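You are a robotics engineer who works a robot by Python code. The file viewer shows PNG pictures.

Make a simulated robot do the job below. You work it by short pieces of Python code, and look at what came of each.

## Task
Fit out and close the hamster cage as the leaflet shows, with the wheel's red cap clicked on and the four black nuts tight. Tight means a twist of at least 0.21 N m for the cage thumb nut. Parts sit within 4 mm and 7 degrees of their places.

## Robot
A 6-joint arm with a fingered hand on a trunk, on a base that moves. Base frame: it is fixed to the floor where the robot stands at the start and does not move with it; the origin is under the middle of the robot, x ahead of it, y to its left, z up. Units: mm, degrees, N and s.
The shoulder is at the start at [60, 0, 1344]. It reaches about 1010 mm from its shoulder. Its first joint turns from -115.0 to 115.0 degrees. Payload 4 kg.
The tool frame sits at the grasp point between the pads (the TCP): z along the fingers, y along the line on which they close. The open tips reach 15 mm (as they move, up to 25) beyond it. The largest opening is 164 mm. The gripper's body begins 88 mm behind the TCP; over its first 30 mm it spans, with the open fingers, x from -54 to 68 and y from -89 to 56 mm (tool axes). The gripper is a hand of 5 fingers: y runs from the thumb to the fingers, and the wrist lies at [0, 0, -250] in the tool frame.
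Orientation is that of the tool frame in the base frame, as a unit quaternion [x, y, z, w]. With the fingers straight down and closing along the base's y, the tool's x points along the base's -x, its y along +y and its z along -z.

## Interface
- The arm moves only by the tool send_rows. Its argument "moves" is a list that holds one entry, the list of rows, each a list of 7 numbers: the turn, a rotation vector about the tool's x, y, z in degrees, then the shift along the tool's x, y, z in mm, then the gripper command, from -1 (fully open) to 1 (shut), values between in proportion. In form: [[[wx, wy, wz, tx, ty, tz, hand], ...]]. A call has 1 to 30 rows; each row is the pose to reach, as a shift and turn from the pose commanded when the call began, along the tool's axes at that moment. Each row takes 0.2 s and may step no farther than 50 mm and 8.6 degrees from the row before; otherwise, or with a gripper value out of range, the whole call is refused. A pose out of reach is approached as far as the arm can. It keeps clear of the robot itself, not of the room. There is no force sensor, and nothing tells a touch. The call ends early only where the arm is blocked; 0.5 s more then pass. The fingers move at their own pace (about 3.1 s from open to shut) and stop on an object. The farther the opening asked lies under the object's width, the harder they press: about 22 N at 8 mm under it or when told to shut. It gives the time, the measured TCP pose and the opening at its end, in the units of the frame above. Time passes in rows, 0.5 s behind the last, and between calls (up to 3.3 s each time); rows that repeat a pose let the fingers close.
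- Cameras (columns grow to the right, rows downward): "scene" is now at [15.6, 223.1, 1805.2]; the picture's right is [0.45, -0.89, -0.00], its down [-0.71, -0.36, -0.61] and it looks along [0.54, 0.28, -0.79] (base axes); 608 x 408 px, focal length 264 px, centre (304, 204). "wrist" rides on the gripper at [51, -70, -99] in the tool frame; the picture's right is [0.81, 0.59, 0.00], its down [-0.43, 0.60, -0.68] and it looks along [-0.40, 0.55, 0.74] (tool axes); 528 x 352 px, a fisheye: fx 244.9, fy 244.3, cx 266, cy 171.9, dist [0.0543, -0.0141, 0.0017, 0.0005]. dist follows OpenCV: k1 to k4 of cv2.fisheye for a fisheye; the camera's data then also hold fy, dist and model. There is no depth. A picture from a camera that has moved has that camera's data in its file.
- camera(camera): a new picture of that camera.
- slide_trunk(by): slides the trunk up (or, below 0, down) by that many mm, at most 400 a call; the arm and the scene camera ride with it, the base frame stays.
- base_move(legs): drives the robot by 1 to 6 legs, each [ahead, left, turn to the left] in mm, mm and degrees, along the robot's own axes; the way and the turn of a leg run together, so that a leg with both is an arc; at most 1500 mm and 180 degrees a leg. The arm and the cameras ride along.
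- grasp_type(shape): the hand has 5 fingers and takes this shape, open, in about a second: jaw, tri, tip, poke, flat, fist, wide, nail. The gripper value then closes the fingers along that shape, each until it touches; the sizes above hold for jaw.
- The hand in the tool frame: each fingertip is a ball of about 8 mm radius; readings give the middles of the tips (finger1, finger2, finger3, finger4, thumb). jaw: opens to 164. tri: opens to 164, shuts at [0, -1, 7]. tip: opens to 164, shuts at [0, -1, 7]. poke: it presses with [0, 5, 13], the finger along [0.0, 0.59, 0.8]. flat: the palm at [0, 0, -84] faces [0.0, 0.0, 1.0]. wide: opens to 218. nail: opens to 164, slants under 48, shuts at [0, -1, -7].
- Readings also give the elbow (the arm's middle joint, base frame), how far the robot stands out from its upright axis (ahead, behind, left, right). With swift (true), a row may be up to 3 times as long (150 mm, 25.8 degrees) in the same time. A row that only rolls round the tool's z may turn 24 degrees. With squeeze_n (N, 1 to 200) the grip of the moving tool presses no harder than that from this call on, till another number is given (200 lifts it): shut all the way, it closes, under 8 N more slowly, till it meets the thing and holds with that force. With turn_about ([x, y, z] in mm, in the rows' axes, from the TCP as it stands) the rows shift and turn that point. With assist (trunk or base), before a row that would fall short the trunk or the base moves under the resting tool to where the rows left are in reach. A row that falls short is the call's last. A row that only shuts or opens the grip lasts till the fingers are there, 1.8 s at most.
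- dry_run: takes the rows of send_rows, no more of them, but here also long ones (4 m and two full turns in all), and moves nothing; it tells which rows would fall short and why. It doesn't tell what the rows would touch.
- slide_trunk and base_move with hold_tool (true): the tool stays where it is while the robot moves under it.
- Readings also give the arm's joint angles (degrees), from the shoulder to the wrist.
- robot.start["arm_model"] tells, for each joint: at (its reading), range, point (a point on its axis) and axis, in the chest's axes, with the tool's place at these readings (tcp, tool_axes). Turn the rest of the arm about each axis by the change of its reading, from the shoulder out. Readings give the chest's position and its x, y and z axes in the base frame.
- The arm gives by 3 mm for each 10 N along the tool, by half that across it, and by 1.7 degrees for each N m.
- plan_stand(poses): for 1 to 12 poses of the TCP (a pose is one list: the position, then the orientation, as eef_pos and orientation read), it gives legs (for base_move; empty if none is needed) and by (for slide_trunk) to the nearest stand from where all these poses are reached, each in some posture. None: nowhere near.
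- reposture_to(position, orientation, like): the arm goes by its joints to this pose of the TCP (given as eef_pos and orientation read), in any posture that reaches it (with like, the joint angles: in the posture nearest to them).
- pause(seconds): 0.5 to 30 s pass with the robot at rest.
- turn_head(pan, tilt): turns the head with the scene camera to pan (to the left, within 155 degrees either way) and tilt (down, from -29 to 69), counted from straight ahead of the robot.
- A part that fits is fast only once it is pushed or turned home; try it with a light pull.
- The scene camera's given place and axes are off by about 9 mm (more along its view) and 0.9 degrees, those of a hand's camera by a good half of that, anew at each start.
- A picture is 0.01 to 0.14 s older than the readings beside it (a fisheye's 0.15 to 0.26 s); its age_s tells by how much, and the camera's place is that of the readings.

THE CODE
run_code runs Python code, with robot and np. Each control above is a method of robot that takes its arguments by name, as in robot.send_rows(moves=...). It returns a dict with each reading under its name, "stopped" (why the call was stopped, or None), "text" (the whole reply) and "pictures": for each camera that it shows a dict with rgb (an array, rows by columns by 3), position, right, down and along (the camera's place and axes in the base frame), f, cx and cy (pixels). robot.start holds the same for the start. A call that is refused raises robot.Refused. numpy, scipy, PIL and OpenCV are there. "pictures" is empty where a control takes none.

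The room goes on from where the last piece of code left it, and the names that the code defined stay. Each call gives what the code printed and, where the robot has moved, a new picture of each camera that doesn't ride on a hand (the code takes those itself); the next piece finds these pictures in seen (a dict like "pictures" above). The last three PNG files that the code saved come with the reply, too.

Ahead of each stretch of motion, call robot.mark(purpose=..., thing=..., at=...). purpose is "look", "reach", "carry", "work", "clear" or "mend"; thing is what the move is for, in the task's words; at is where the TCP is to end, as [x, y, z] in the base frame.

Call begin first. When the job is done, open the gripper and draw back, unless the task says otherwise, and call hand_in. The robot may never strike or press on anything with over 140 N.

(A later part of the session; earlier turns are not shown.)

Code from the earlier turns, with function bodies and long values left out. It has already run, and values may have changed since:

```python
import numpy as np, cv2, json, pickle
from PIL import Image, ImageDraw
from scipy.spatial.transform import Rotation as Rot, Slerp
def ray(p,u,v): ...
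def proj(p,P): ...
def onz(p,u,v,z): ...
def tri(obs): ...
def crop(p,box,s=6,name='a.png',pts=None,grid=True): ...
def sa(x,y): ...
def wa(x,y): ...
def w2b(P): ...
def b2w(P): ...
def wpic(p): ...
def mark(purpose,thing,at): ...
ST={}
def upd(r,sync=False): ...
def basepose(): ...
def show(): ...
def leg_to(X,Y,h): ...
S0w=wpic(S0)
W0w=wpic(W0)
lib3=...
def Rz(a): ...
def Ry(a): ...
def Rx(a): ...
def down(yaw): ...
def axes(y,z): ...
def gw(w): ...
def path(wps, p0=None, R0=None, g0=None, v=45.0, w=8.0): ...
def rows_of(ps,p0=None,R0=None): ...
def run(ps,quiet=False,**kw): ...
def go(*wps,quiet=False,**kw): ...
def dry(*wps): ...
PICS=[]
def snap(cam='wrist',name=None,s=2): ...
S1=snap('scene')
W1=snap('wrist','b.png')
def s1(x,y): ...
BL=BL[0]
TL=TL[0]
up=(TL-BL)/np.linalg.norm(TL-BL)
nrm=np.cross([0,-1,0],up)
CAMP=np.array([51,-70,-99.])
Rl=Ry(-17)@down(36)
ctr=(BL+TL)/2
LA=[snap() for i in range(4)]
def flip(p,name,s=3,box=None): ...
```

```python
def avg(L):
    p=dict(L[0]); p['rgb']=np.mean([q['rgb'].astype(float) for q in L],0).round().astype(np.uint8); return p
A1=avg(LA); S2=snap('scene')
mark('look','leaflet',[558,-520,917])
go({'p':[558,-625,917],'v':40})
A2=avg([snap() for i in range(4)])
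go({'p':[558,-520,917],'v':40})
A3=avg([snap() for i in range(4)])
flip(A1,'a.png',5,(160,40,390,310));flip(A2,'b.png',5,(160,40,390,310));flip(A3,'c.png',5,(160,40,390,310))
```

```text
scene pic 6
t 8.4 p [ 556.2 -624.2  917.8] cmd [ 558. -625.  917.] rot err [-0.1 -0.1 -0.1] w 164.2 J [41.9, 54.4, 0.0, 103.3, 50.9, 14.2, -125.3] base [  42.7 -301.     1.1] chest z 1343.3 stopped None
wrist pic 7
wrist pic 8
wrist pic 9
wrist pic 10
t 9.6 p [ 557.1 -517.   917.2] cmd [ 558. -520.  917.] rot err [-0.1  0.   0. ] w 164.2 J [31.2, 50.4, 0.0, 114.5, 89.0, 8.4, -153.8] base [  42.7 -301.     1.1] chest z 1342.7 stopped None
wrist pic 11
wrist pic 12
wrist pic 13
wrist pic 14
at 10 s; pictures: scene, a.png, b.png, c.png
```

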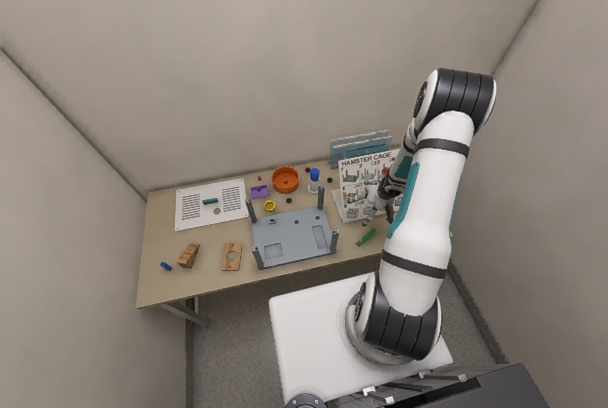

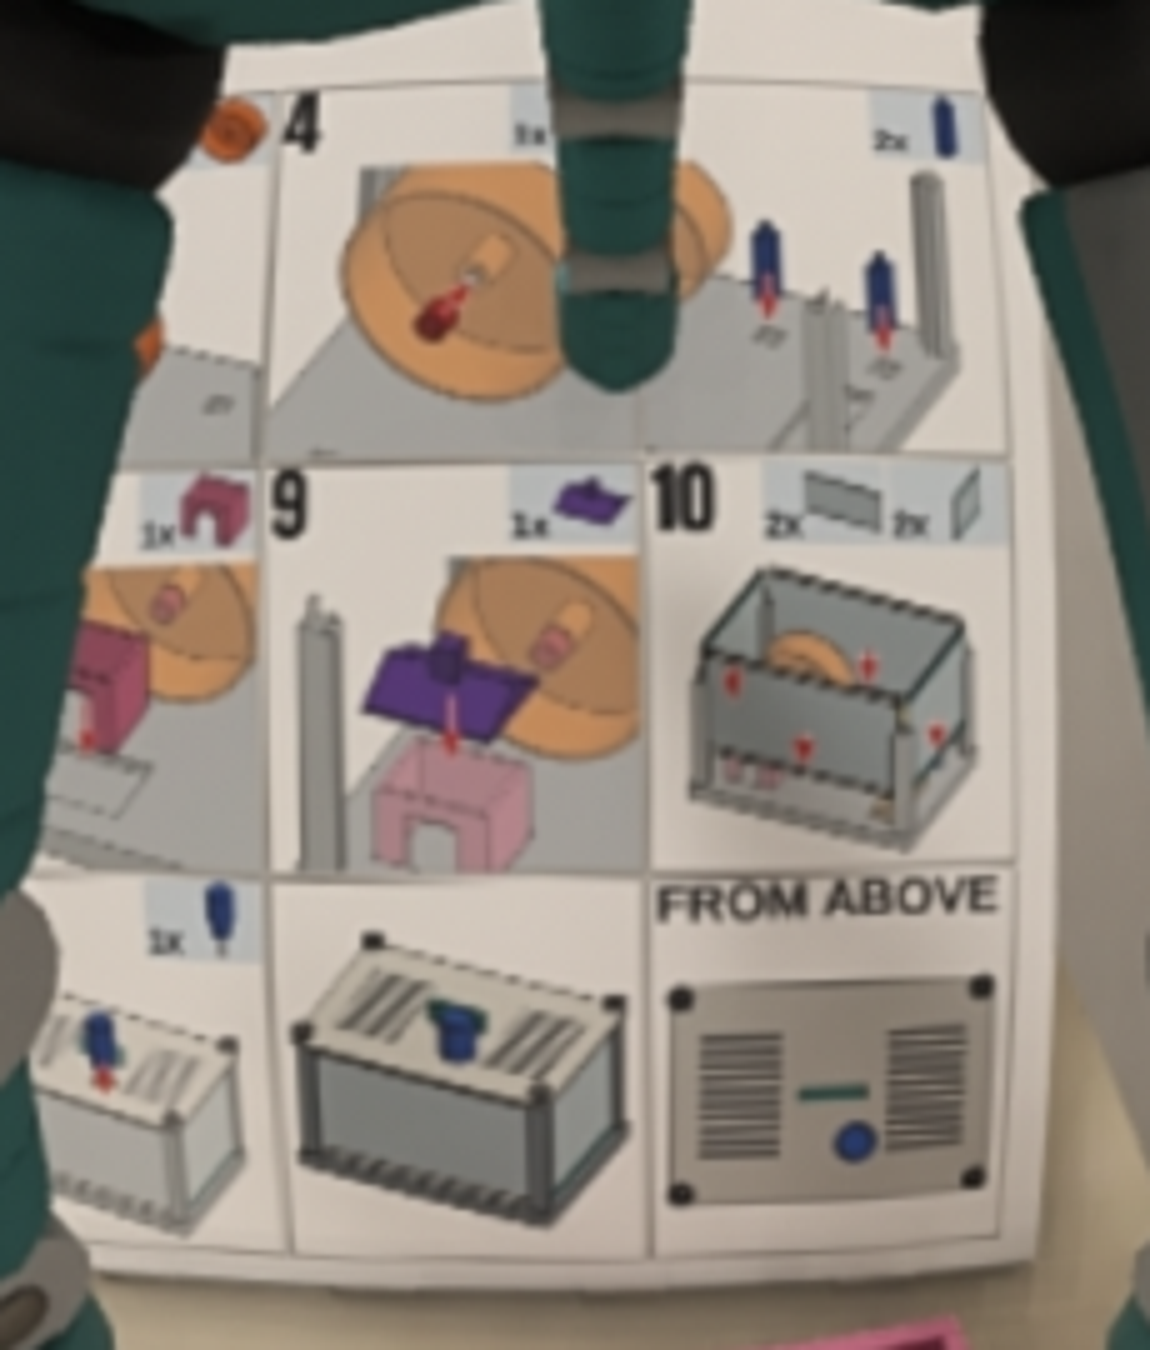

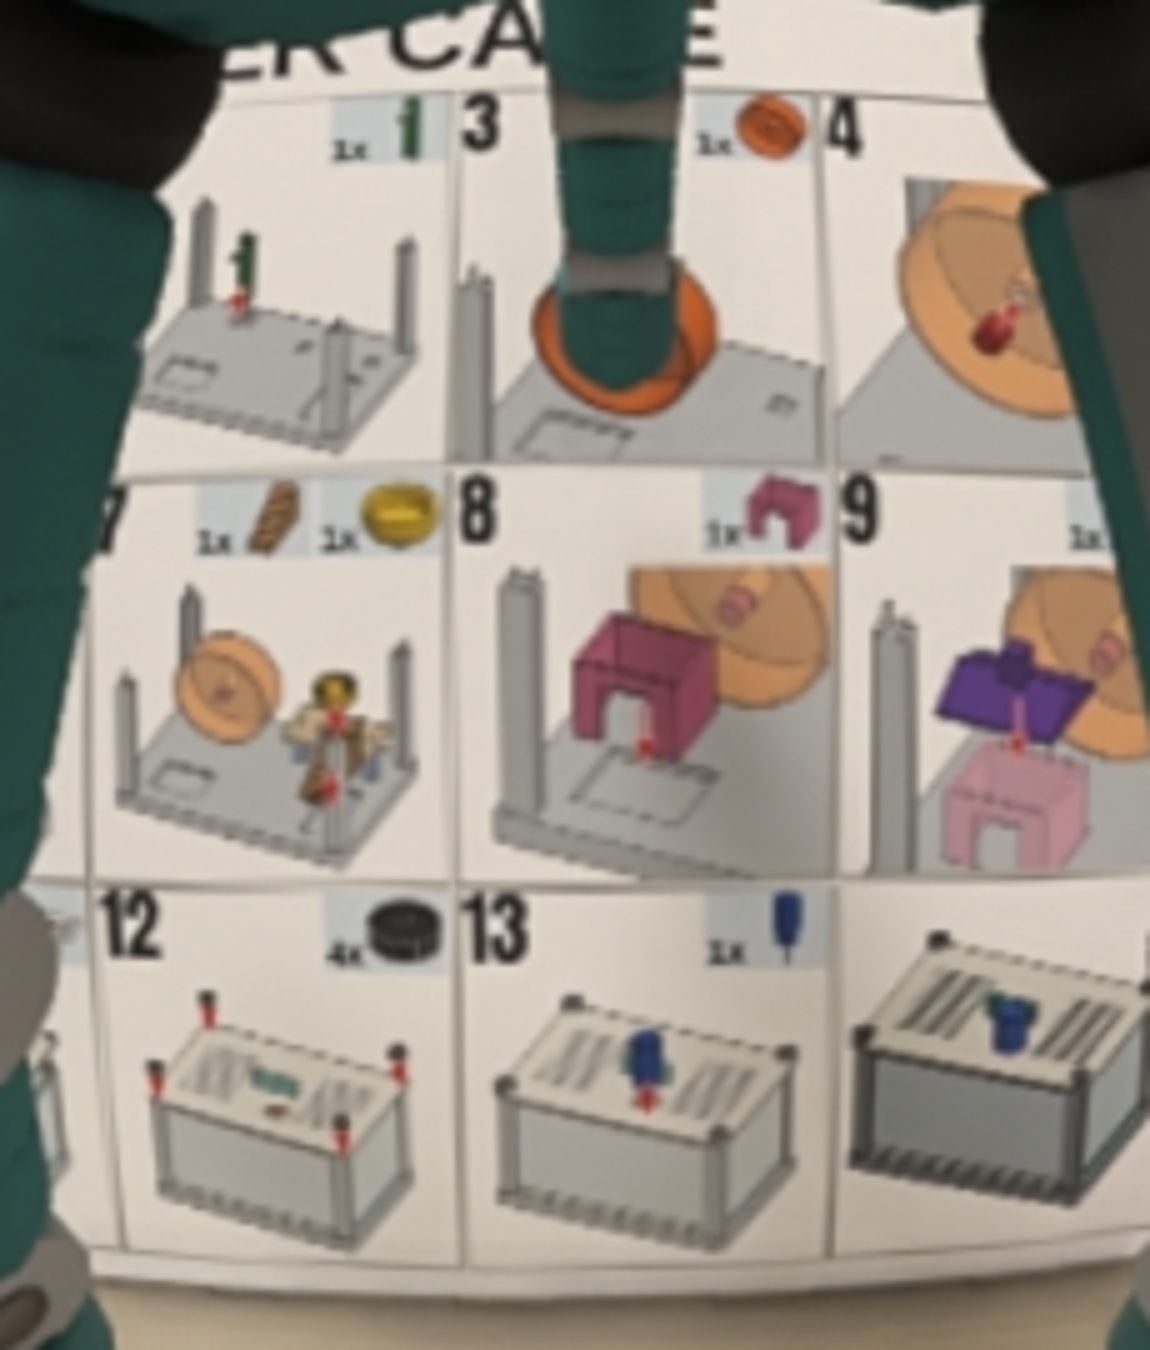

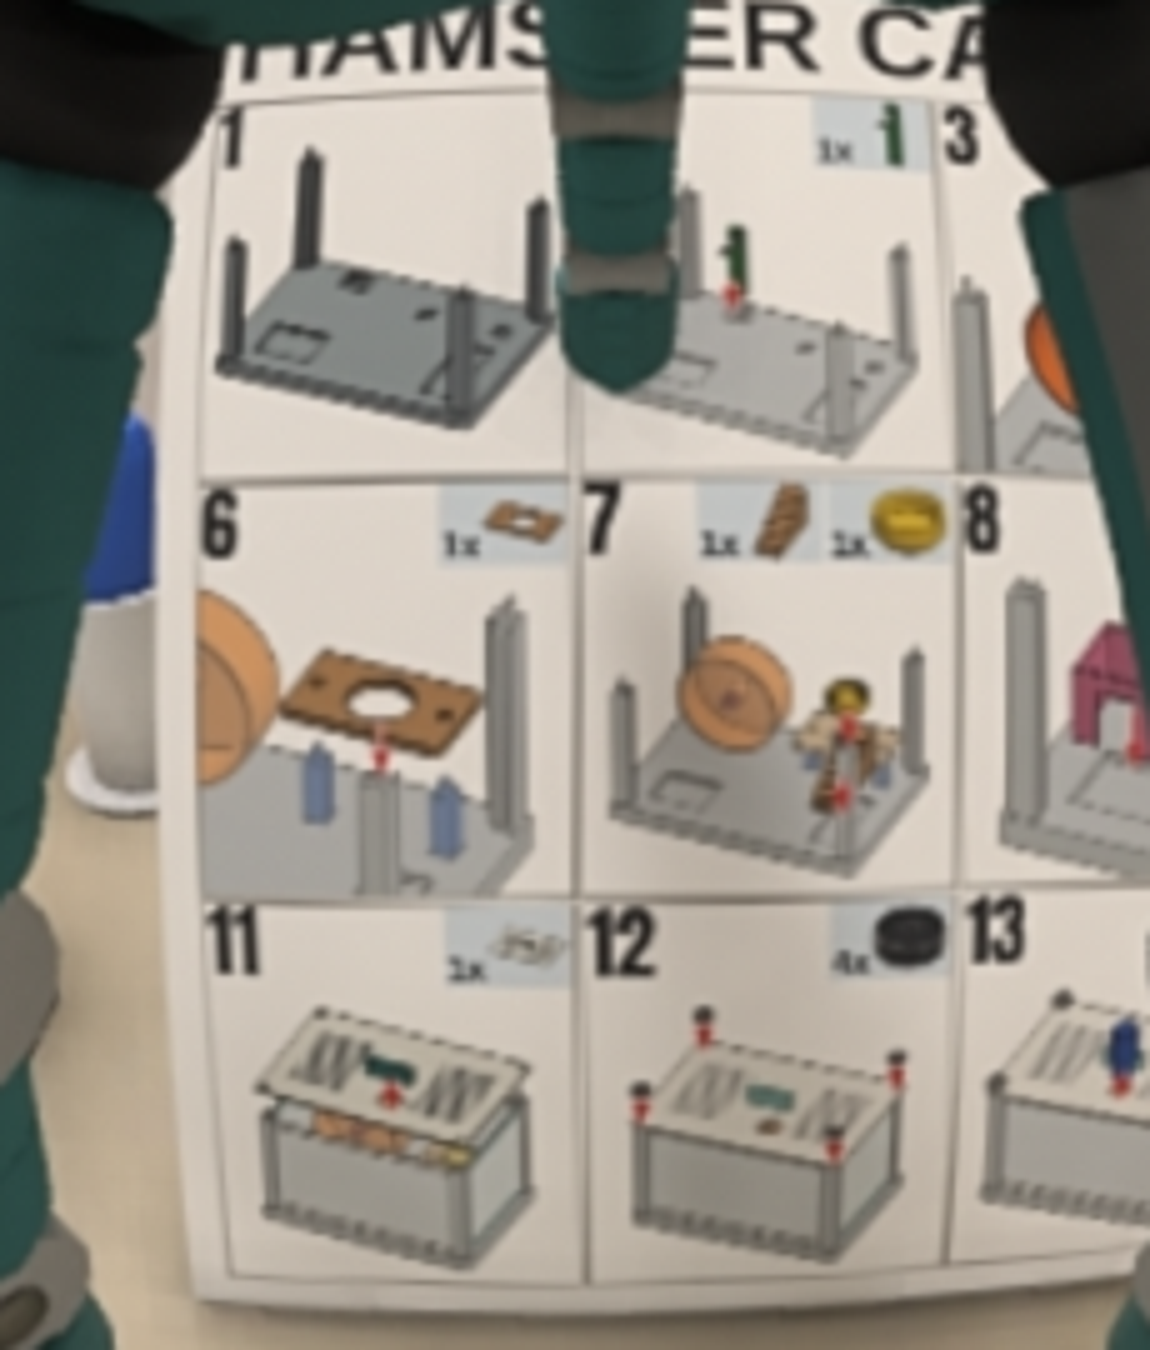

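```python
S3=avg([snap('scene') for i in range(6)])
crop(S3,(130,170,300,300),9,'a.png')
crop(S2,(290,120,460,250),9,'b.png')
flip(A3,'c.png',3)
```

```text
scene pic 15
scene pic 16
scene pic 17
scene pic 18
scene pic 19
scene pic 20
at 10 s; pictures: a.png, b.png, c.png
```

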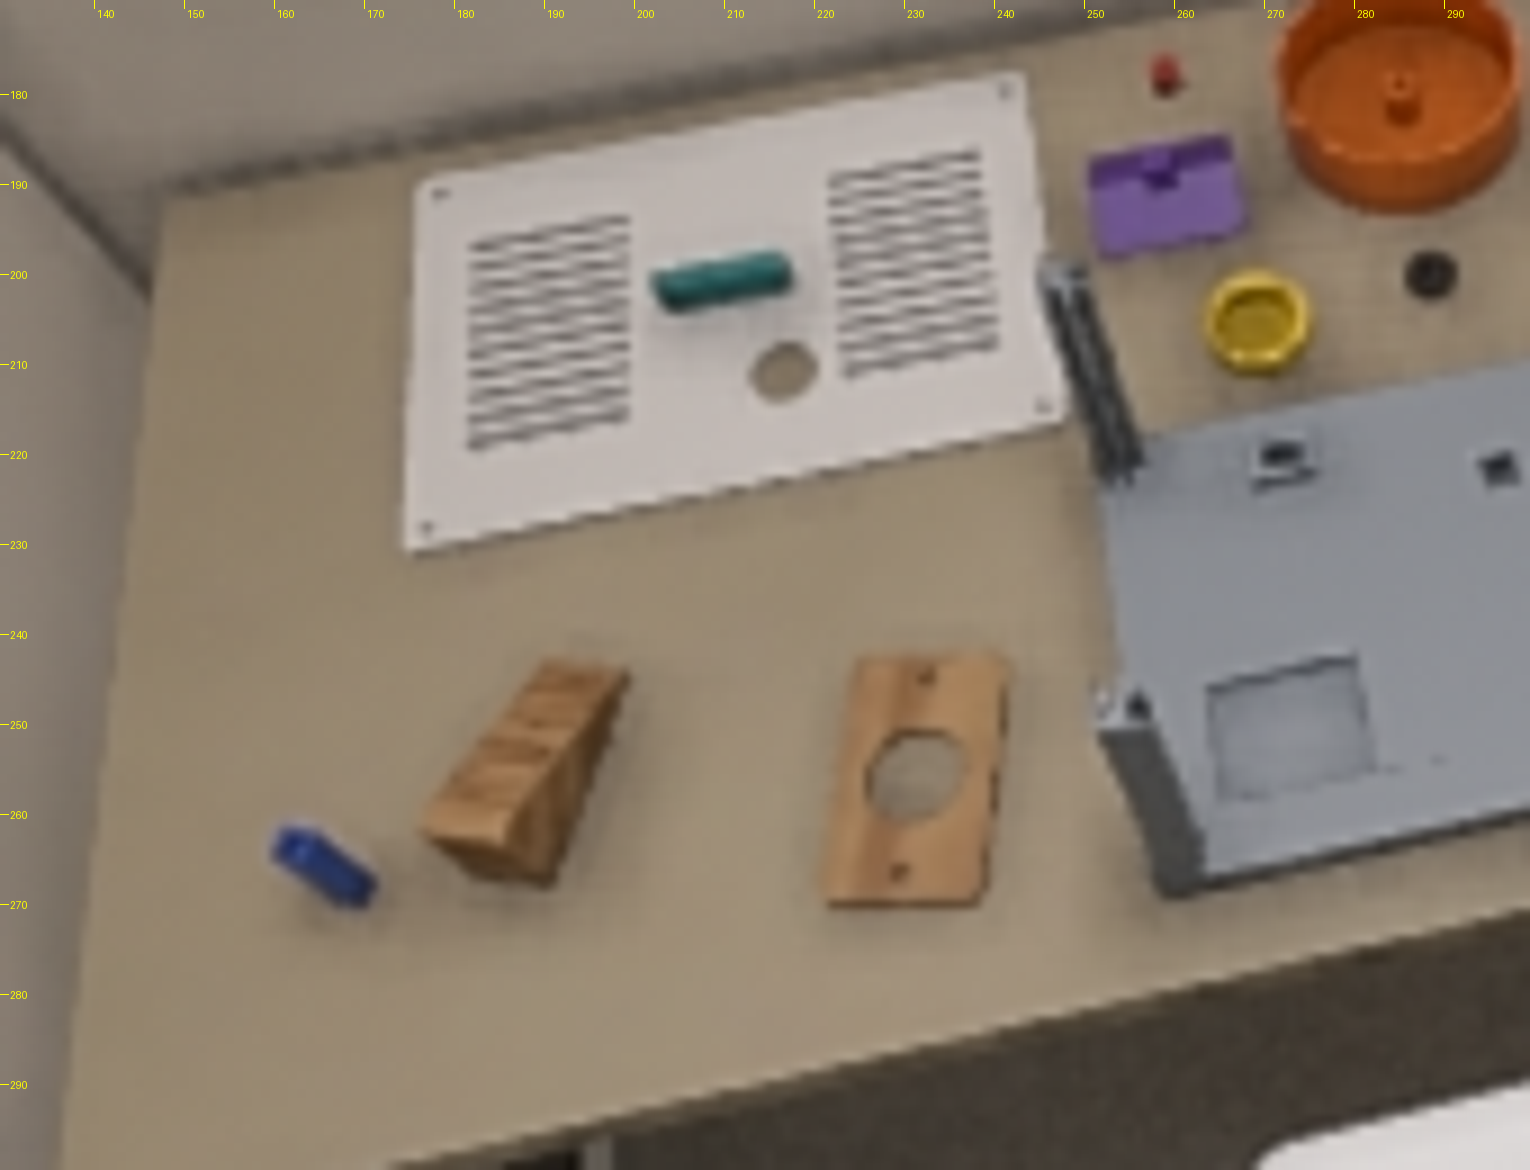

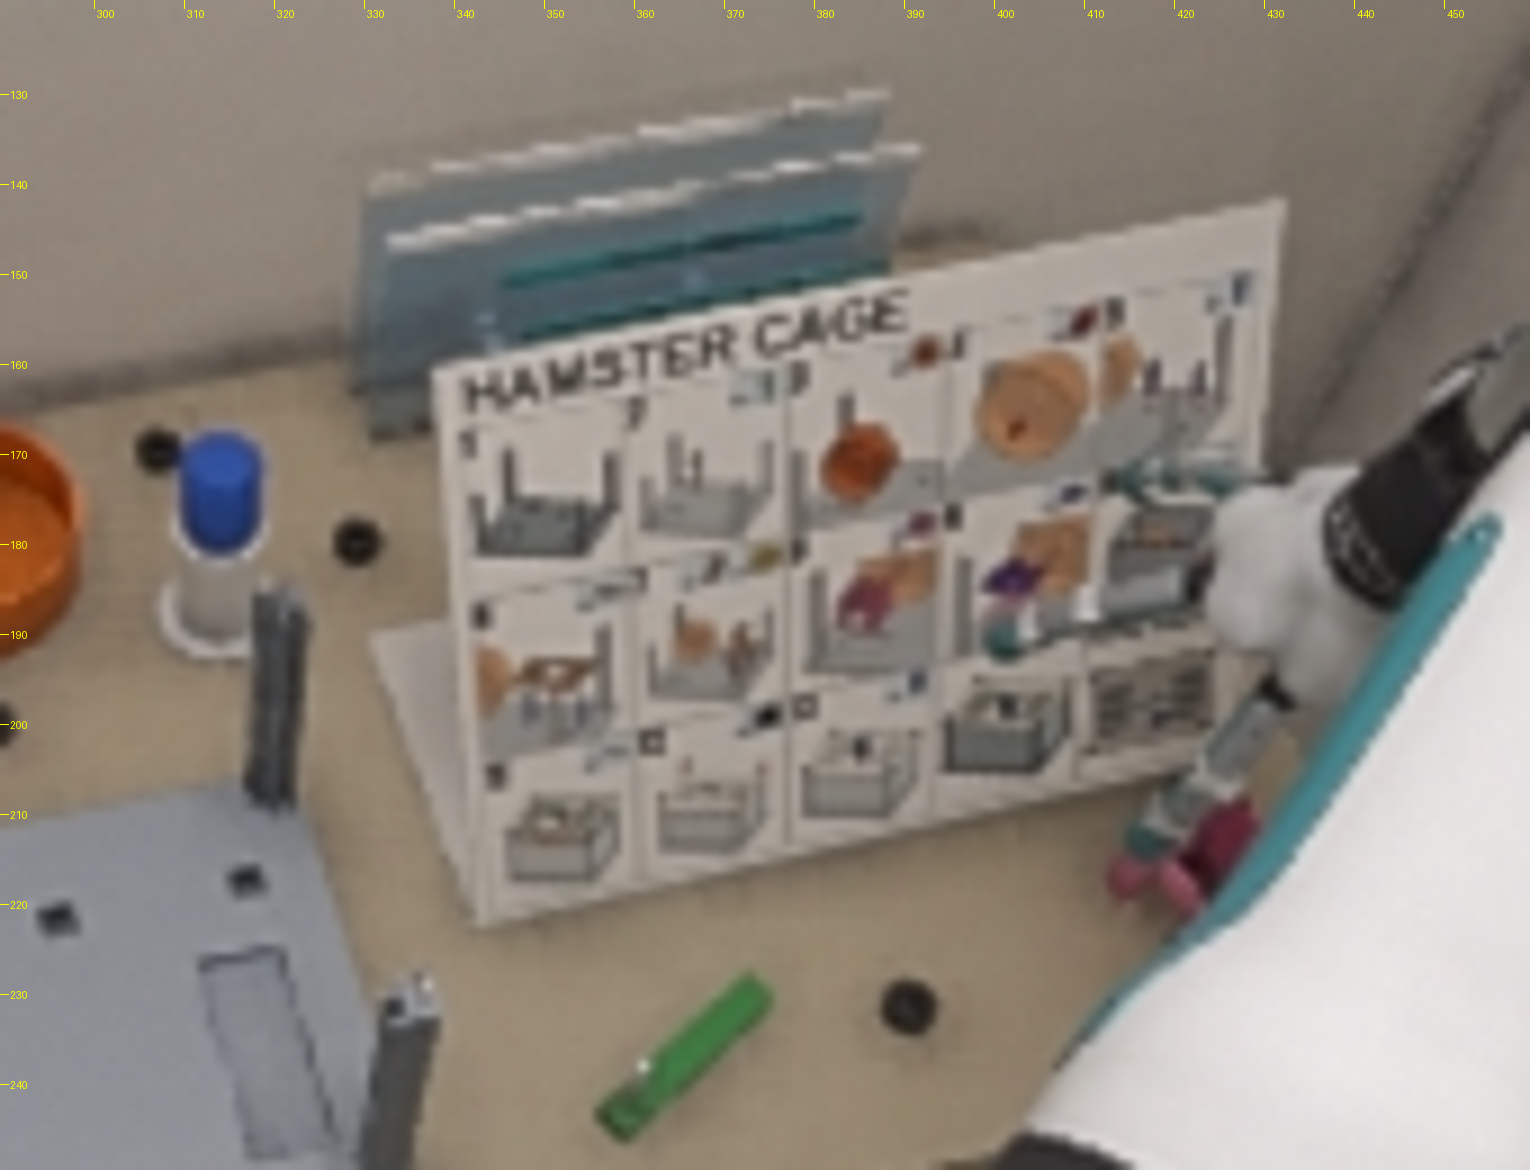

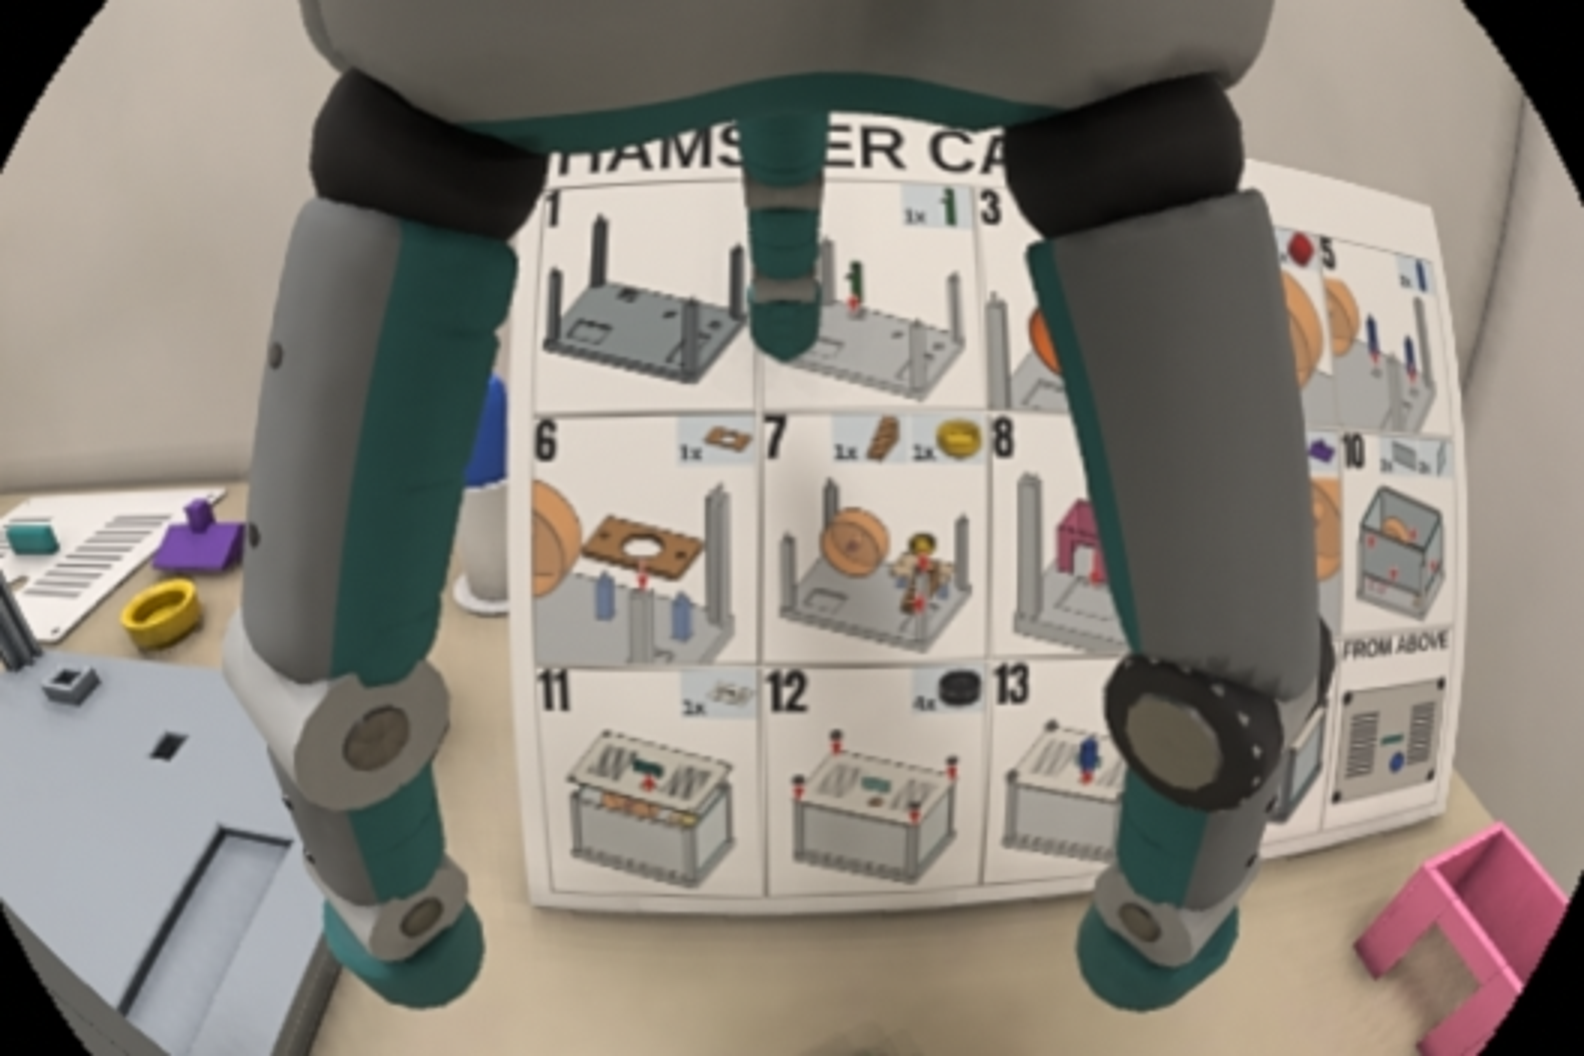

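```python
lib4 = r'''
from scipy.optimize import least_squares
from scipy.sparse import lil_matrix
CAL={'wrist':np.zeros(6),'scene':np.zeros(6)}
def cal(p,c=None,d=None):
    # c: mount error (rotvec deg, shift mm in camera axes); d: pose error of this picture (rotvec deg, shift mm, work axes)
    c=CAL[p['cam']] if c is None else c
    d=p.get('d',np.zeros(6)) if d is None else d
    M=np.stack([p['right'],p['down'],p['along']],1)
    pos=p['position']+M@c[3:]; M=M@Rot.from_rotvec(np.radians(c[:3])).as_matrix()
    D=Rot.from_rotvec(np.radians(d[:3])).as_matrix(); M=D@M; pos=pos+d[3:]
    q=dict(p); q['position']=pos; q['right'],q['down'],q['along']=M.T; return q
def ortho(p,O,U,V,nu,nv,res,mask=None):
    # picture on plane O+U*i*res+V*j*res (i: columns, j: rows)
    i,j=np.meshgrid(np.arange(nu),np.arange(nv)); P=np.array(O,float)+(i[...,None]*np.array(U,float)+j[...,None]*np.array(V,float))*res
    uv=proj(p,P).astype(np.float32)
    im=cv2.remap(p['rgb'],uv[...,0],uv[...,1],cv2.INTER_CUBIC)
    m=cv2.remap(np.full(p['rgb'].shape[:2],255,np.uint8) if mask is None else mask,uv[...,0],uv[...,1],cv2.INTER_NEAREST)
    return im,m,P,uv
def top(p,z,X0,X1,Y0,Y1,res=0.25,name='a.png',pts=None,st=10,gain=1.0,polys=None):
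    # view from above: up = +X, left = +Y
    nu=int((Y1-Y0)/res); nv=int((X1-X0)/res)
    im,m,P,uv=ortho(cal(p),[X1,Y1,z],[0,-1,0],[-1,0,0],nu,nv,res)
    if gain!=1: im=(255*(im/255.)**(1/gain)).astype(np.uint8)
    im=Image.fromarray(im); d=ImageDraw.Draw(im)
    for Y in np.arange(np.ceil(Y0/st)*st,Y1,st):
        x=(Y1-Y)/res; d.line([x,0,x,8],fill=(255,255,0)); d.text((x-10,9),'%d'%Y,fill=(255,255,0))
    for X in np.arange(np.ceil(X0/st)*st,X1,st):
        y=(X1-X)/res; d.line([0,y,8,y],fill=(255,255,0)); d.text((10,y-5),'%d'%X,fill=(255,255,0))
    if pts is not None:
        for q in pts:
            x=(Y1-q[1])/res; y=(X1-q[0])/res; d.line([x-4,y,x+4,y],fill=(255,0,0)); d.line([x,y-4,x,y+4],fill=(255,0,0))
    for pl in polys or []:
        d.line([((Y1-q[1])/res,(X1-q[0])/res) for q in pl],fill=(255,0,0))
    if name: im.save(name)
    return im
def side(ims,name):
    W=sum(i.size[0] for i in ims)+4*len(ims); H=max(i.size[1] for i in ims); o=Image.new('RGB',(W,H)); x=0
    for i in ims: o.paste(i,(x,0)); x+=i.size[0]+4
    o.save(name)
def match_plane(pics,masks,O,U,V,nu,nv,res,half=14,sr=22,nmax=80,thr=0.8,blur=1.0):
    os_=[ortho(cal(p),O,U,V,nu,nv,res,m) for p,m in zip(pics,masks)]
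    gs=[cv2.GaussianBlur(o[0],(0,0),blur).astype(np.float32) for o in os_]
    ms=[cv2.erode(o[1],np.ones((2*half+1,2*half+1),np.uint8),borderValue=0) for o in os_]
    tracks=[]; used=np.full((nv,nu),255,np.uint8)
    for a in range(len(pics)):
        c=cv2.goodFeaturesToTrack(gs[a].mean(2),nmax,0.04,half,mask=ms[a]&used,blockSize=9)
        if c is None: continue
        for x,y in c[:,0].astype(int):
            T=gs[a][y-half:y+half+1,x-half:x+half+1]; tr=[(pics[a],*os_[a][3][y,x])]
            for b in range(len(pics)):
                if b==a: continue
                x0,y0=max(0,x-half-sr),max(0,y-half-sr); I=gs[b][y0:y+half+sr+1,x0:x+half+sr+1]
                s=cv2.matchTemplate(I,T,cv2.TM_CCOEFF_NORMED); j,i=np.unravel_index(s.argmax(),s.shape)
                if s[j,i]<thr or j in(0,s.shape[0]-1) or i in(0,s.shape[1]-1) or not ms[b][y0+j+half,x0+i+half]: continue
                dx=.5*(s[j,i-1]-s[j,i+1])/(s[j,i-1]-2*s[j,i]+s[j,i+1]); dy=.5*(s[j-1,i]-s[j+1,i])/(s[j-1,i]-2*s[j,i]+s[j+1,i])
                P=np.array(O)+((x0+i+half+dx)*np.array(U)+(y0+j+half+dy)*np.array(V))*res
                tr.append((pics[b],*proj(cal(pics[b]),P)))
            if len(tr)>=2: tracks.append(tr); cv2.circle(used,(int(x),int(y)),half,0,-1)
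    return tracks
def BA(tracks,sp=1.0,sr=0.1,fix=(),verbose=True,extra=None):
    pics=[]; 
    for t in tracks:
        for o in t:
            if not any(o[0] is q for q in pics): pics.append(o[0])
    X0=np.array([tri([(cal(o[0]),o[1],o[2]) for o in t])[0] for t in tracks])
    ob=[[(k,o[1],o[2]) for k,t in enumerate(tracks) for o in t if o[0] is q] for q in pics]; ob=[np.array(o,float) for o in ob]
    n=len(pics); x0=np.concatenate([CAL['wrist'],CAL['scene']]+[q.get('d',np.zeros(6)) for q in pics]+[X0.ravel()])
    def f(x):
        X=x[12+6*n:].reshape(-1,3); out=[]
        for i,q in enumerate(pics):
            c=x[:6] if q['cam']=='wrist' else x[6:12]
            e=((proj(cal(q,c,x[12+6*i:18+6*i]),X[ob[i][:,0].astype(int)])-ob[i][:,1:])/0.4).ravel()
            out.append(np.sign(e)*np.sqrt(4*np.log1p(e*e/4)))
        out.append(x[:6]/[.4,.4,.4,3,3,4]); out.append(x[6:12]/[.7,.7,.7,5,5,8])
        out.append((x[12:12+6*n].reshape(-1,6)/[sr,sr,sr,sp,sp,sp]).ravel())
        if extra is not None: out.append(extra(x[:6]))
        return np.concatenate(out)
    m=len(f(x0)); S=lil_matrix((m,len(x0)),dtype=int); k=0
    for i,q in enumerate(pics):
        for o in ob[i]:
            c=0 if q['cam']=='wrist' else 6
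            S[k:k+2,c:c+6]=1; S[k:k+2,12+6*i:18+6*i]=1; j=12+6*n+3*int(o[0]); S[k:k+2,j:j+3]=1; k+=2
    for j in range(12+6*n): S[k+j,j]=1
    S[k+12+6*n:,:6]=1
    from scipy.optimize._numdiff import approx_derivative, group_columns
    import scipy.sparse as sps, scipy.sparse.linalg as spl
    S=S.tocsr(); grp=group_columns(S); x=x0.copy(); lam=1e-4; r=f(x)
    for it in range(60):
        J=approx_derivative(f,x,method='2-point',abs_step=1e-4,sparsity=(S,grp)); H=(J.T@J).tocsc(); g=J.T@r
        for tr_ in range(8):
            dx=-spl.spsolve(H+lam*sps.diags(H.diagonal()+1e-6),g); r2=f(x+dx)
            if r2@r2<r@r: break
            lam*=10
        gain=r@r-r2@r2
        if gain>0: x=x+dx; r=r2; lam/=10
        if gain<1e-3: break
    CAL['wrist']=x[:6].copy(); CAL['scene']=x[6:12].copy()
    for i,q in enumerate(pics): q['d']=x[12+6*i:18+6*i].copy()
    X=x[12+6*n:].reshape(-1,3)
    lu=spl.splu(H+1e-9*sps.eye(len(x)).tocsc()); sd=np.sqrt([lu.solve(np.eye(1,len(x),j)[0])[j] for j in range(12)])
    if verbose:
        with np.printoptions(precision=2):
            print('wrist',CAL['wrist'],'+-',sd[:6]); print('scene',CAL['scene'],'+-',sd[6:])
            for i,q in enumerate(pics):
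                e=proj(cal(q),X[ob[i][:,0].astype(int)])-ob[i][:,1:]; print(q['cam'],q.get('id'),len(e),'med %.2f'%np.median(np.linalg.norm(e,axis=1)),q['d'])
    return X
'''
open('lib4.py','w').write(lib4); exec(lib4)
S0w['cam']='scene';S0w['id']='S0'; W0w['cam']='wrist';W0w['id']='W0'
MJ=np.zeros((352,528),np.uint8); cv2.circle(MJ,(266,172),268,255,-1)
cv2.fillPoly(MJ,[(np.array([(162,270),(225,70),(290,22),(345,55),(324,190),(324,260),(378,540),(394,615),(502,605),(503,465),(562,455),(568,608),(688,596),(705,530),(760,260),(750,200),(765,130),(728,70),(770,24),(845,55),(875,170),(915,260),(880,580),(865,704),(200,704),(200,570)])/2).astype(np.int32)],0)
U=np.array([0,-1,0.]); 
TR_leaf=match_plane([A1,A2,A3,W1,W0w],[MJ]*5,TL,U,-up,560,400,0.75,half=14,sr=24,blur=1.5,thr=0.82)
print(len(TR_leaf),np.bincount([len(t) for t in TR_leaf]))
X=BA(TR_leaf)
ims=[top(p,757,400,700,-380,10,0.6,None,st=50) for p in (W1,S3)]
side(ims,'a.png')
```

```text
206 [ 0  0 58 65 83]
wrist [-0.32  0.13 -0.22  0.59 -1.2  -5.85] +- [0.13 0.15 0.19 1.55 2.43 2.31]
scene [0. 0. 0. 0. 0. 0.] +- [0.7 0.7 0.7 5.  5.  8. ]
wrist 2 123 med 0.04 [ 0.06  0.04 -0.08  0.68 -1.32 -0.31]
wrist 7 117 med 0.05 [-0.06 -0.04  0.04 -0.06  0.67  0.86]
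wrist 1 123 med 0.07 [-0.02  0.   -0.02  0.13 -0.58 -0.27]
wrist W0 149 med 0.11 [ 0.04 -0.04  0.04  0.54  0.48 -0.05]
wrist 11 131 med 0.06 [-0.02  0.01  0.02 -1.28  0.76 -0.22]
at 10 s; pictures: a.png
```

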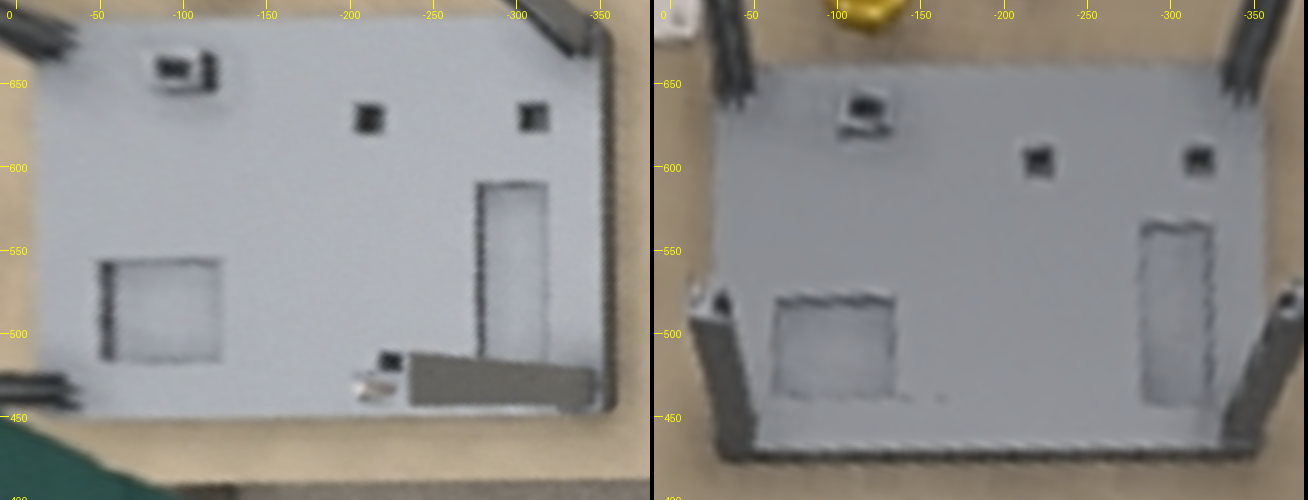

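```python
def fitplane(X):
    c=np.median(X,0)
    for k in range(4):
        n=np.linalg.svd(X-X.mean(0))[2][2]; e=(X-X.mean(0))@n; X=X[np.abs(e)<max(2.5*e.std(),0.3)]
    return X.mean(0),n,e.std()
c,n,sd=fitplane(X); print(c,n*100,sd)
n=n*np.sign(n[2]); Ul=U-n*(U@n); Ul/=np.linalg.norm(Ul); Vl=np.cross(Ul,n); Vl*=-np.sign(Vl[2]); Ol=TL-n*((TL-c)@n)
MS0=np.full((408,608),255,np.uint8); MS2=MS0.copy(); MS2[150:,408:]=0
TR_s=match_plane([S0w,S2,A2,W0w],[MS0,MS2,MJ,MJ],Ol,Ul,Vl,280,200,1.5,half=12,sr=22,blur=2.0,thr=0.85,nmax=40)
print(len(TR_s),np.bincount([len(t) for t in TR_s]))
def o2p(p,z,X,Y): return (p,*proj(cal(p),[X,Y,z]))
# hand picks from the top views (z=757)
def t1(x,y): return o2p(W1,757,700-y*.6,10-x*.6)
def t2(x,y): return o2p(S3,757,700-y*.6,10-(x-654)*.6)
S3['d']=np.zeros(6)
TR_m=[[t1(369,118),t2(1038,161),(S0w,349.8,253.8),(W0w,324.3,194.8)],[t1(533,117),t2(1198,160),(S0w,370,247.5),(W0w,294.3,192.5)]]
X=BA(TR_leaf+TR_s+TR_m); print(X[-2:])
```

```text
[ 655.7 -551.3  862.6] [ 86.6   2.3 -50. ] 0.2674283023316942
102 [ 0  0 31 47 24]
wrist [-0.33  0.09 -0.26  0.29 -2.47 -4.33] +- [0.13 0.14 0.17 1.5  2.35 2.17]
scene [  0.78  -0.6   -0.06   2.16  -5.1  -11.29] +- [0.23 0.21 0.22 4.14 4.31 4.09]
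wrist 2 123 med 0.05 [ 0.05  0.03 -0.07  0.56 -1.3  -0.24]
wrist 7 167 med 0.04 [-0.08 -0.04  0.04 -0.16  0.69  0.85]
wrist 1 125 med 0.07 [-0.05  0.01 -0.03  0.22 -0.51 -0.41]
wrist W0 208 med 0.09 [ 0.06 -0.05  0.04  0.68  0.46 -0.12]
wrist 11 131 med 0.06 [-0.02  0.01  0.02 -1.36  0.76 -0.33]
scene S0 98 med 0.06 [ 0.    0.02  0.01 -0.06 -0.09 -0.08]
scene 6 96 med 0.06 [-0.   -0.03 -0.01  0.08 -0.03  0.3 ]
scene 15 2 med 0.08 [ 0.   -0.01  0.    0.04  0.02  0.03]
[[ 629.4 -214.4  756.5]
 [ 629.4 -312.7  758.2]]
at 10 s; pictures: none, as the robot has not moved
```

```python
S3['d']=S2['d'].copy()
top(S3,738,370,990,-900,490,0.9,'a.png',st=50)
ims=[top(W1,748,400,560,-640,-400,0.33,None,st=20),top(W0w,748,400,560,-640,-400,0.33,None,st=20)]
side(ims,'b.png')
top(S0w,738,370,990,-900,490,0.9,'c.png',st=50)
```

```text
at 10 s; pictures: a.png, b.png, c.png
```

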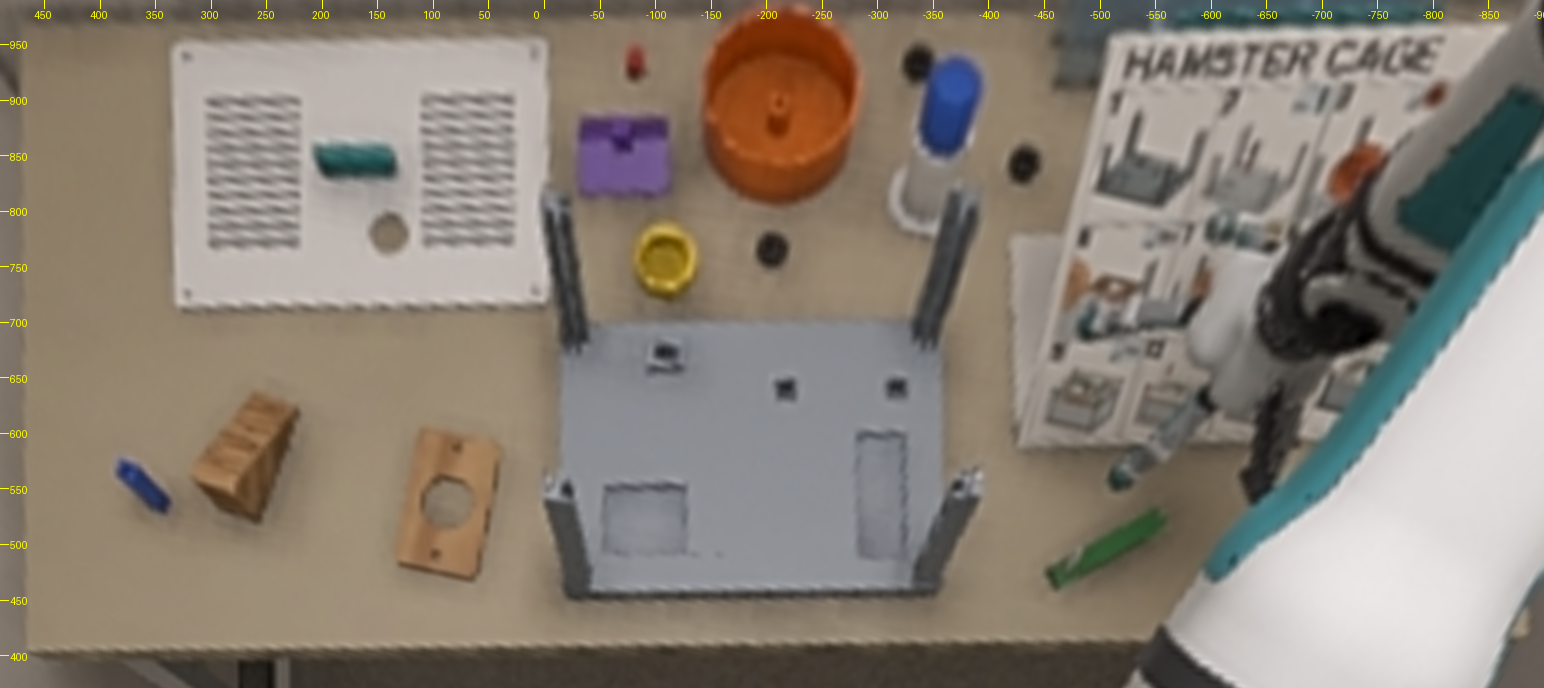

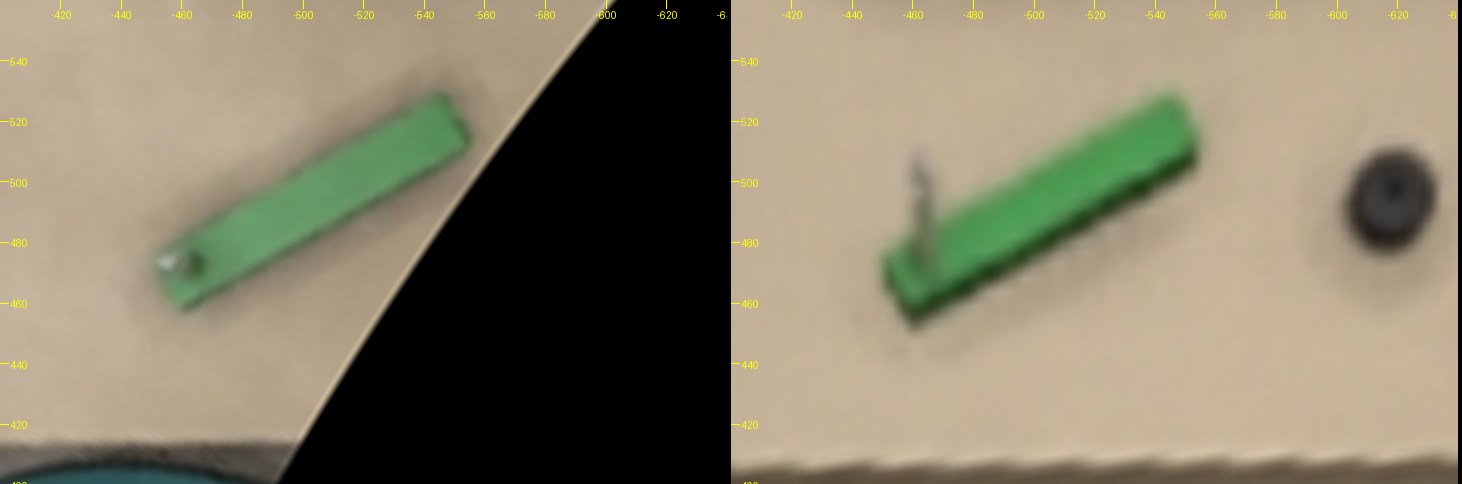

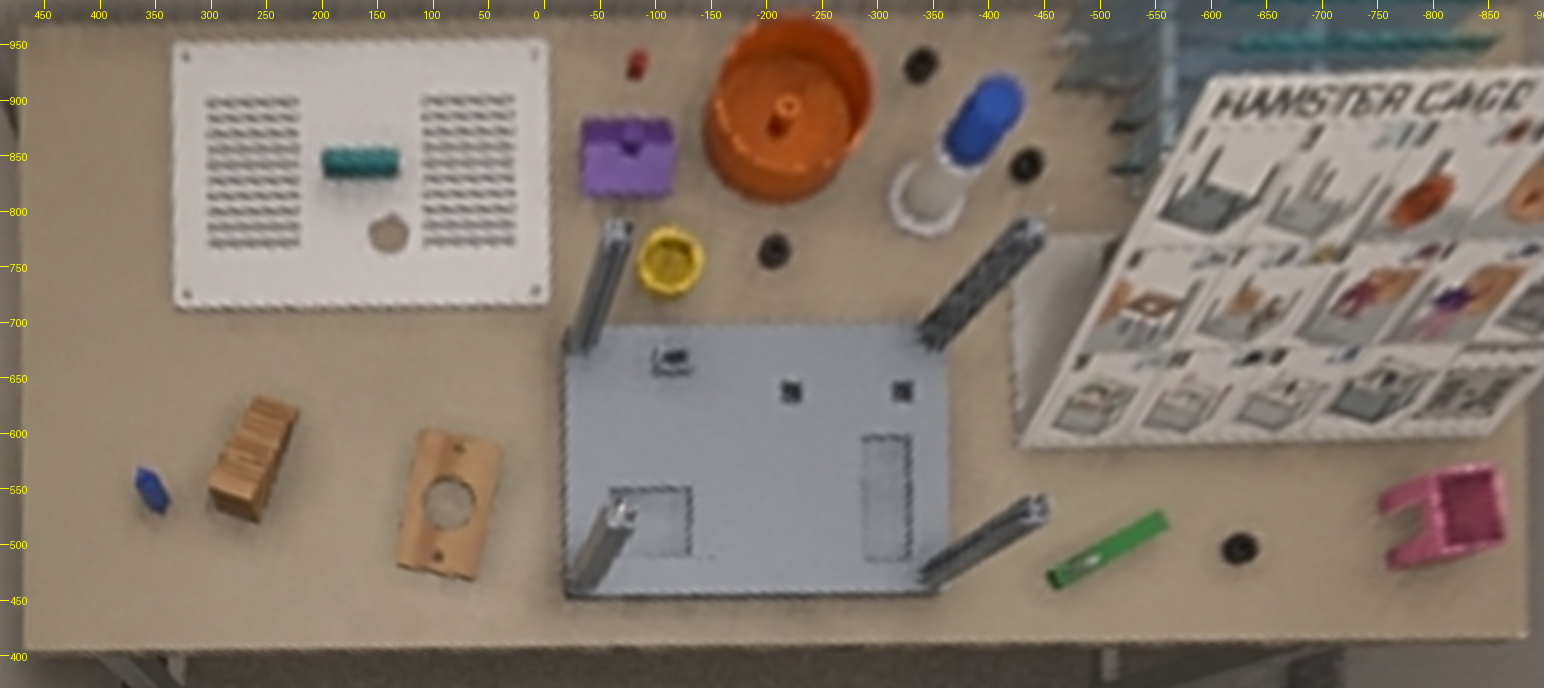

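```python
mark('reach','green wheel stand',[490,-500,760])
r=upd(robot.grasp_type(shape='tip')); show(); print(r['text'])
B1=avg([snap() for i in range(2)]); flip(B1,'a.png',2.5)
S4=snap('scene'); crop(S4,(320,140,440,260),9,'b.png')
```

```text
t 10.5 p [ 557.3 -517.   917.1] cmd [ 558. -520.  917.] rot err [-0.  -0.1  0. ] w 164.2 J [31.3, 50.4, 0.0, 114.5, 88.6, 8.5, -153.5] base [  42.7 -301.     1.1] chest z 1342.7 stopped None
time: 10.5
eef_pos: [759.4, 35.1, 917.1]
orientation: [0.073, 0.986, 0.113, 0.096]
gripper_width: 164.2
shape: tip
fingertips: [[108.6, -35.5, -8.3], [53.7, 73.5, 7.3], [-53.3, 72.7, 6.7], [-109.1, -35.6, -7.6], [0.4, -89.7, 7.2]]
joint angles: [31.3, 50.4, 0.0, 114.5, 88.6, 8.5, -153.5]
elbow: [571.0, -57.2, 1538.8]
trunk travel left (down, up): [-872.0, 118.0]
robot x, y, heading: [244.6, -180.5, 46.6]
stands out: [609.0, 331.0, 308.0, 353.0]
chest position: [245.0, -179.0, 1342.7]
chest axes: [[0.6853, 0.7283, -0.0014], [-0.7283, 0.6853, 0.0002], [0.0012, 0.0009, 1.0]]
head pan, tilt: [-14.0, 58.0]
wrist pic 21
wrist pic 22
scene pic 23
at 10 s; pictures: scene, a.png, b.png
```

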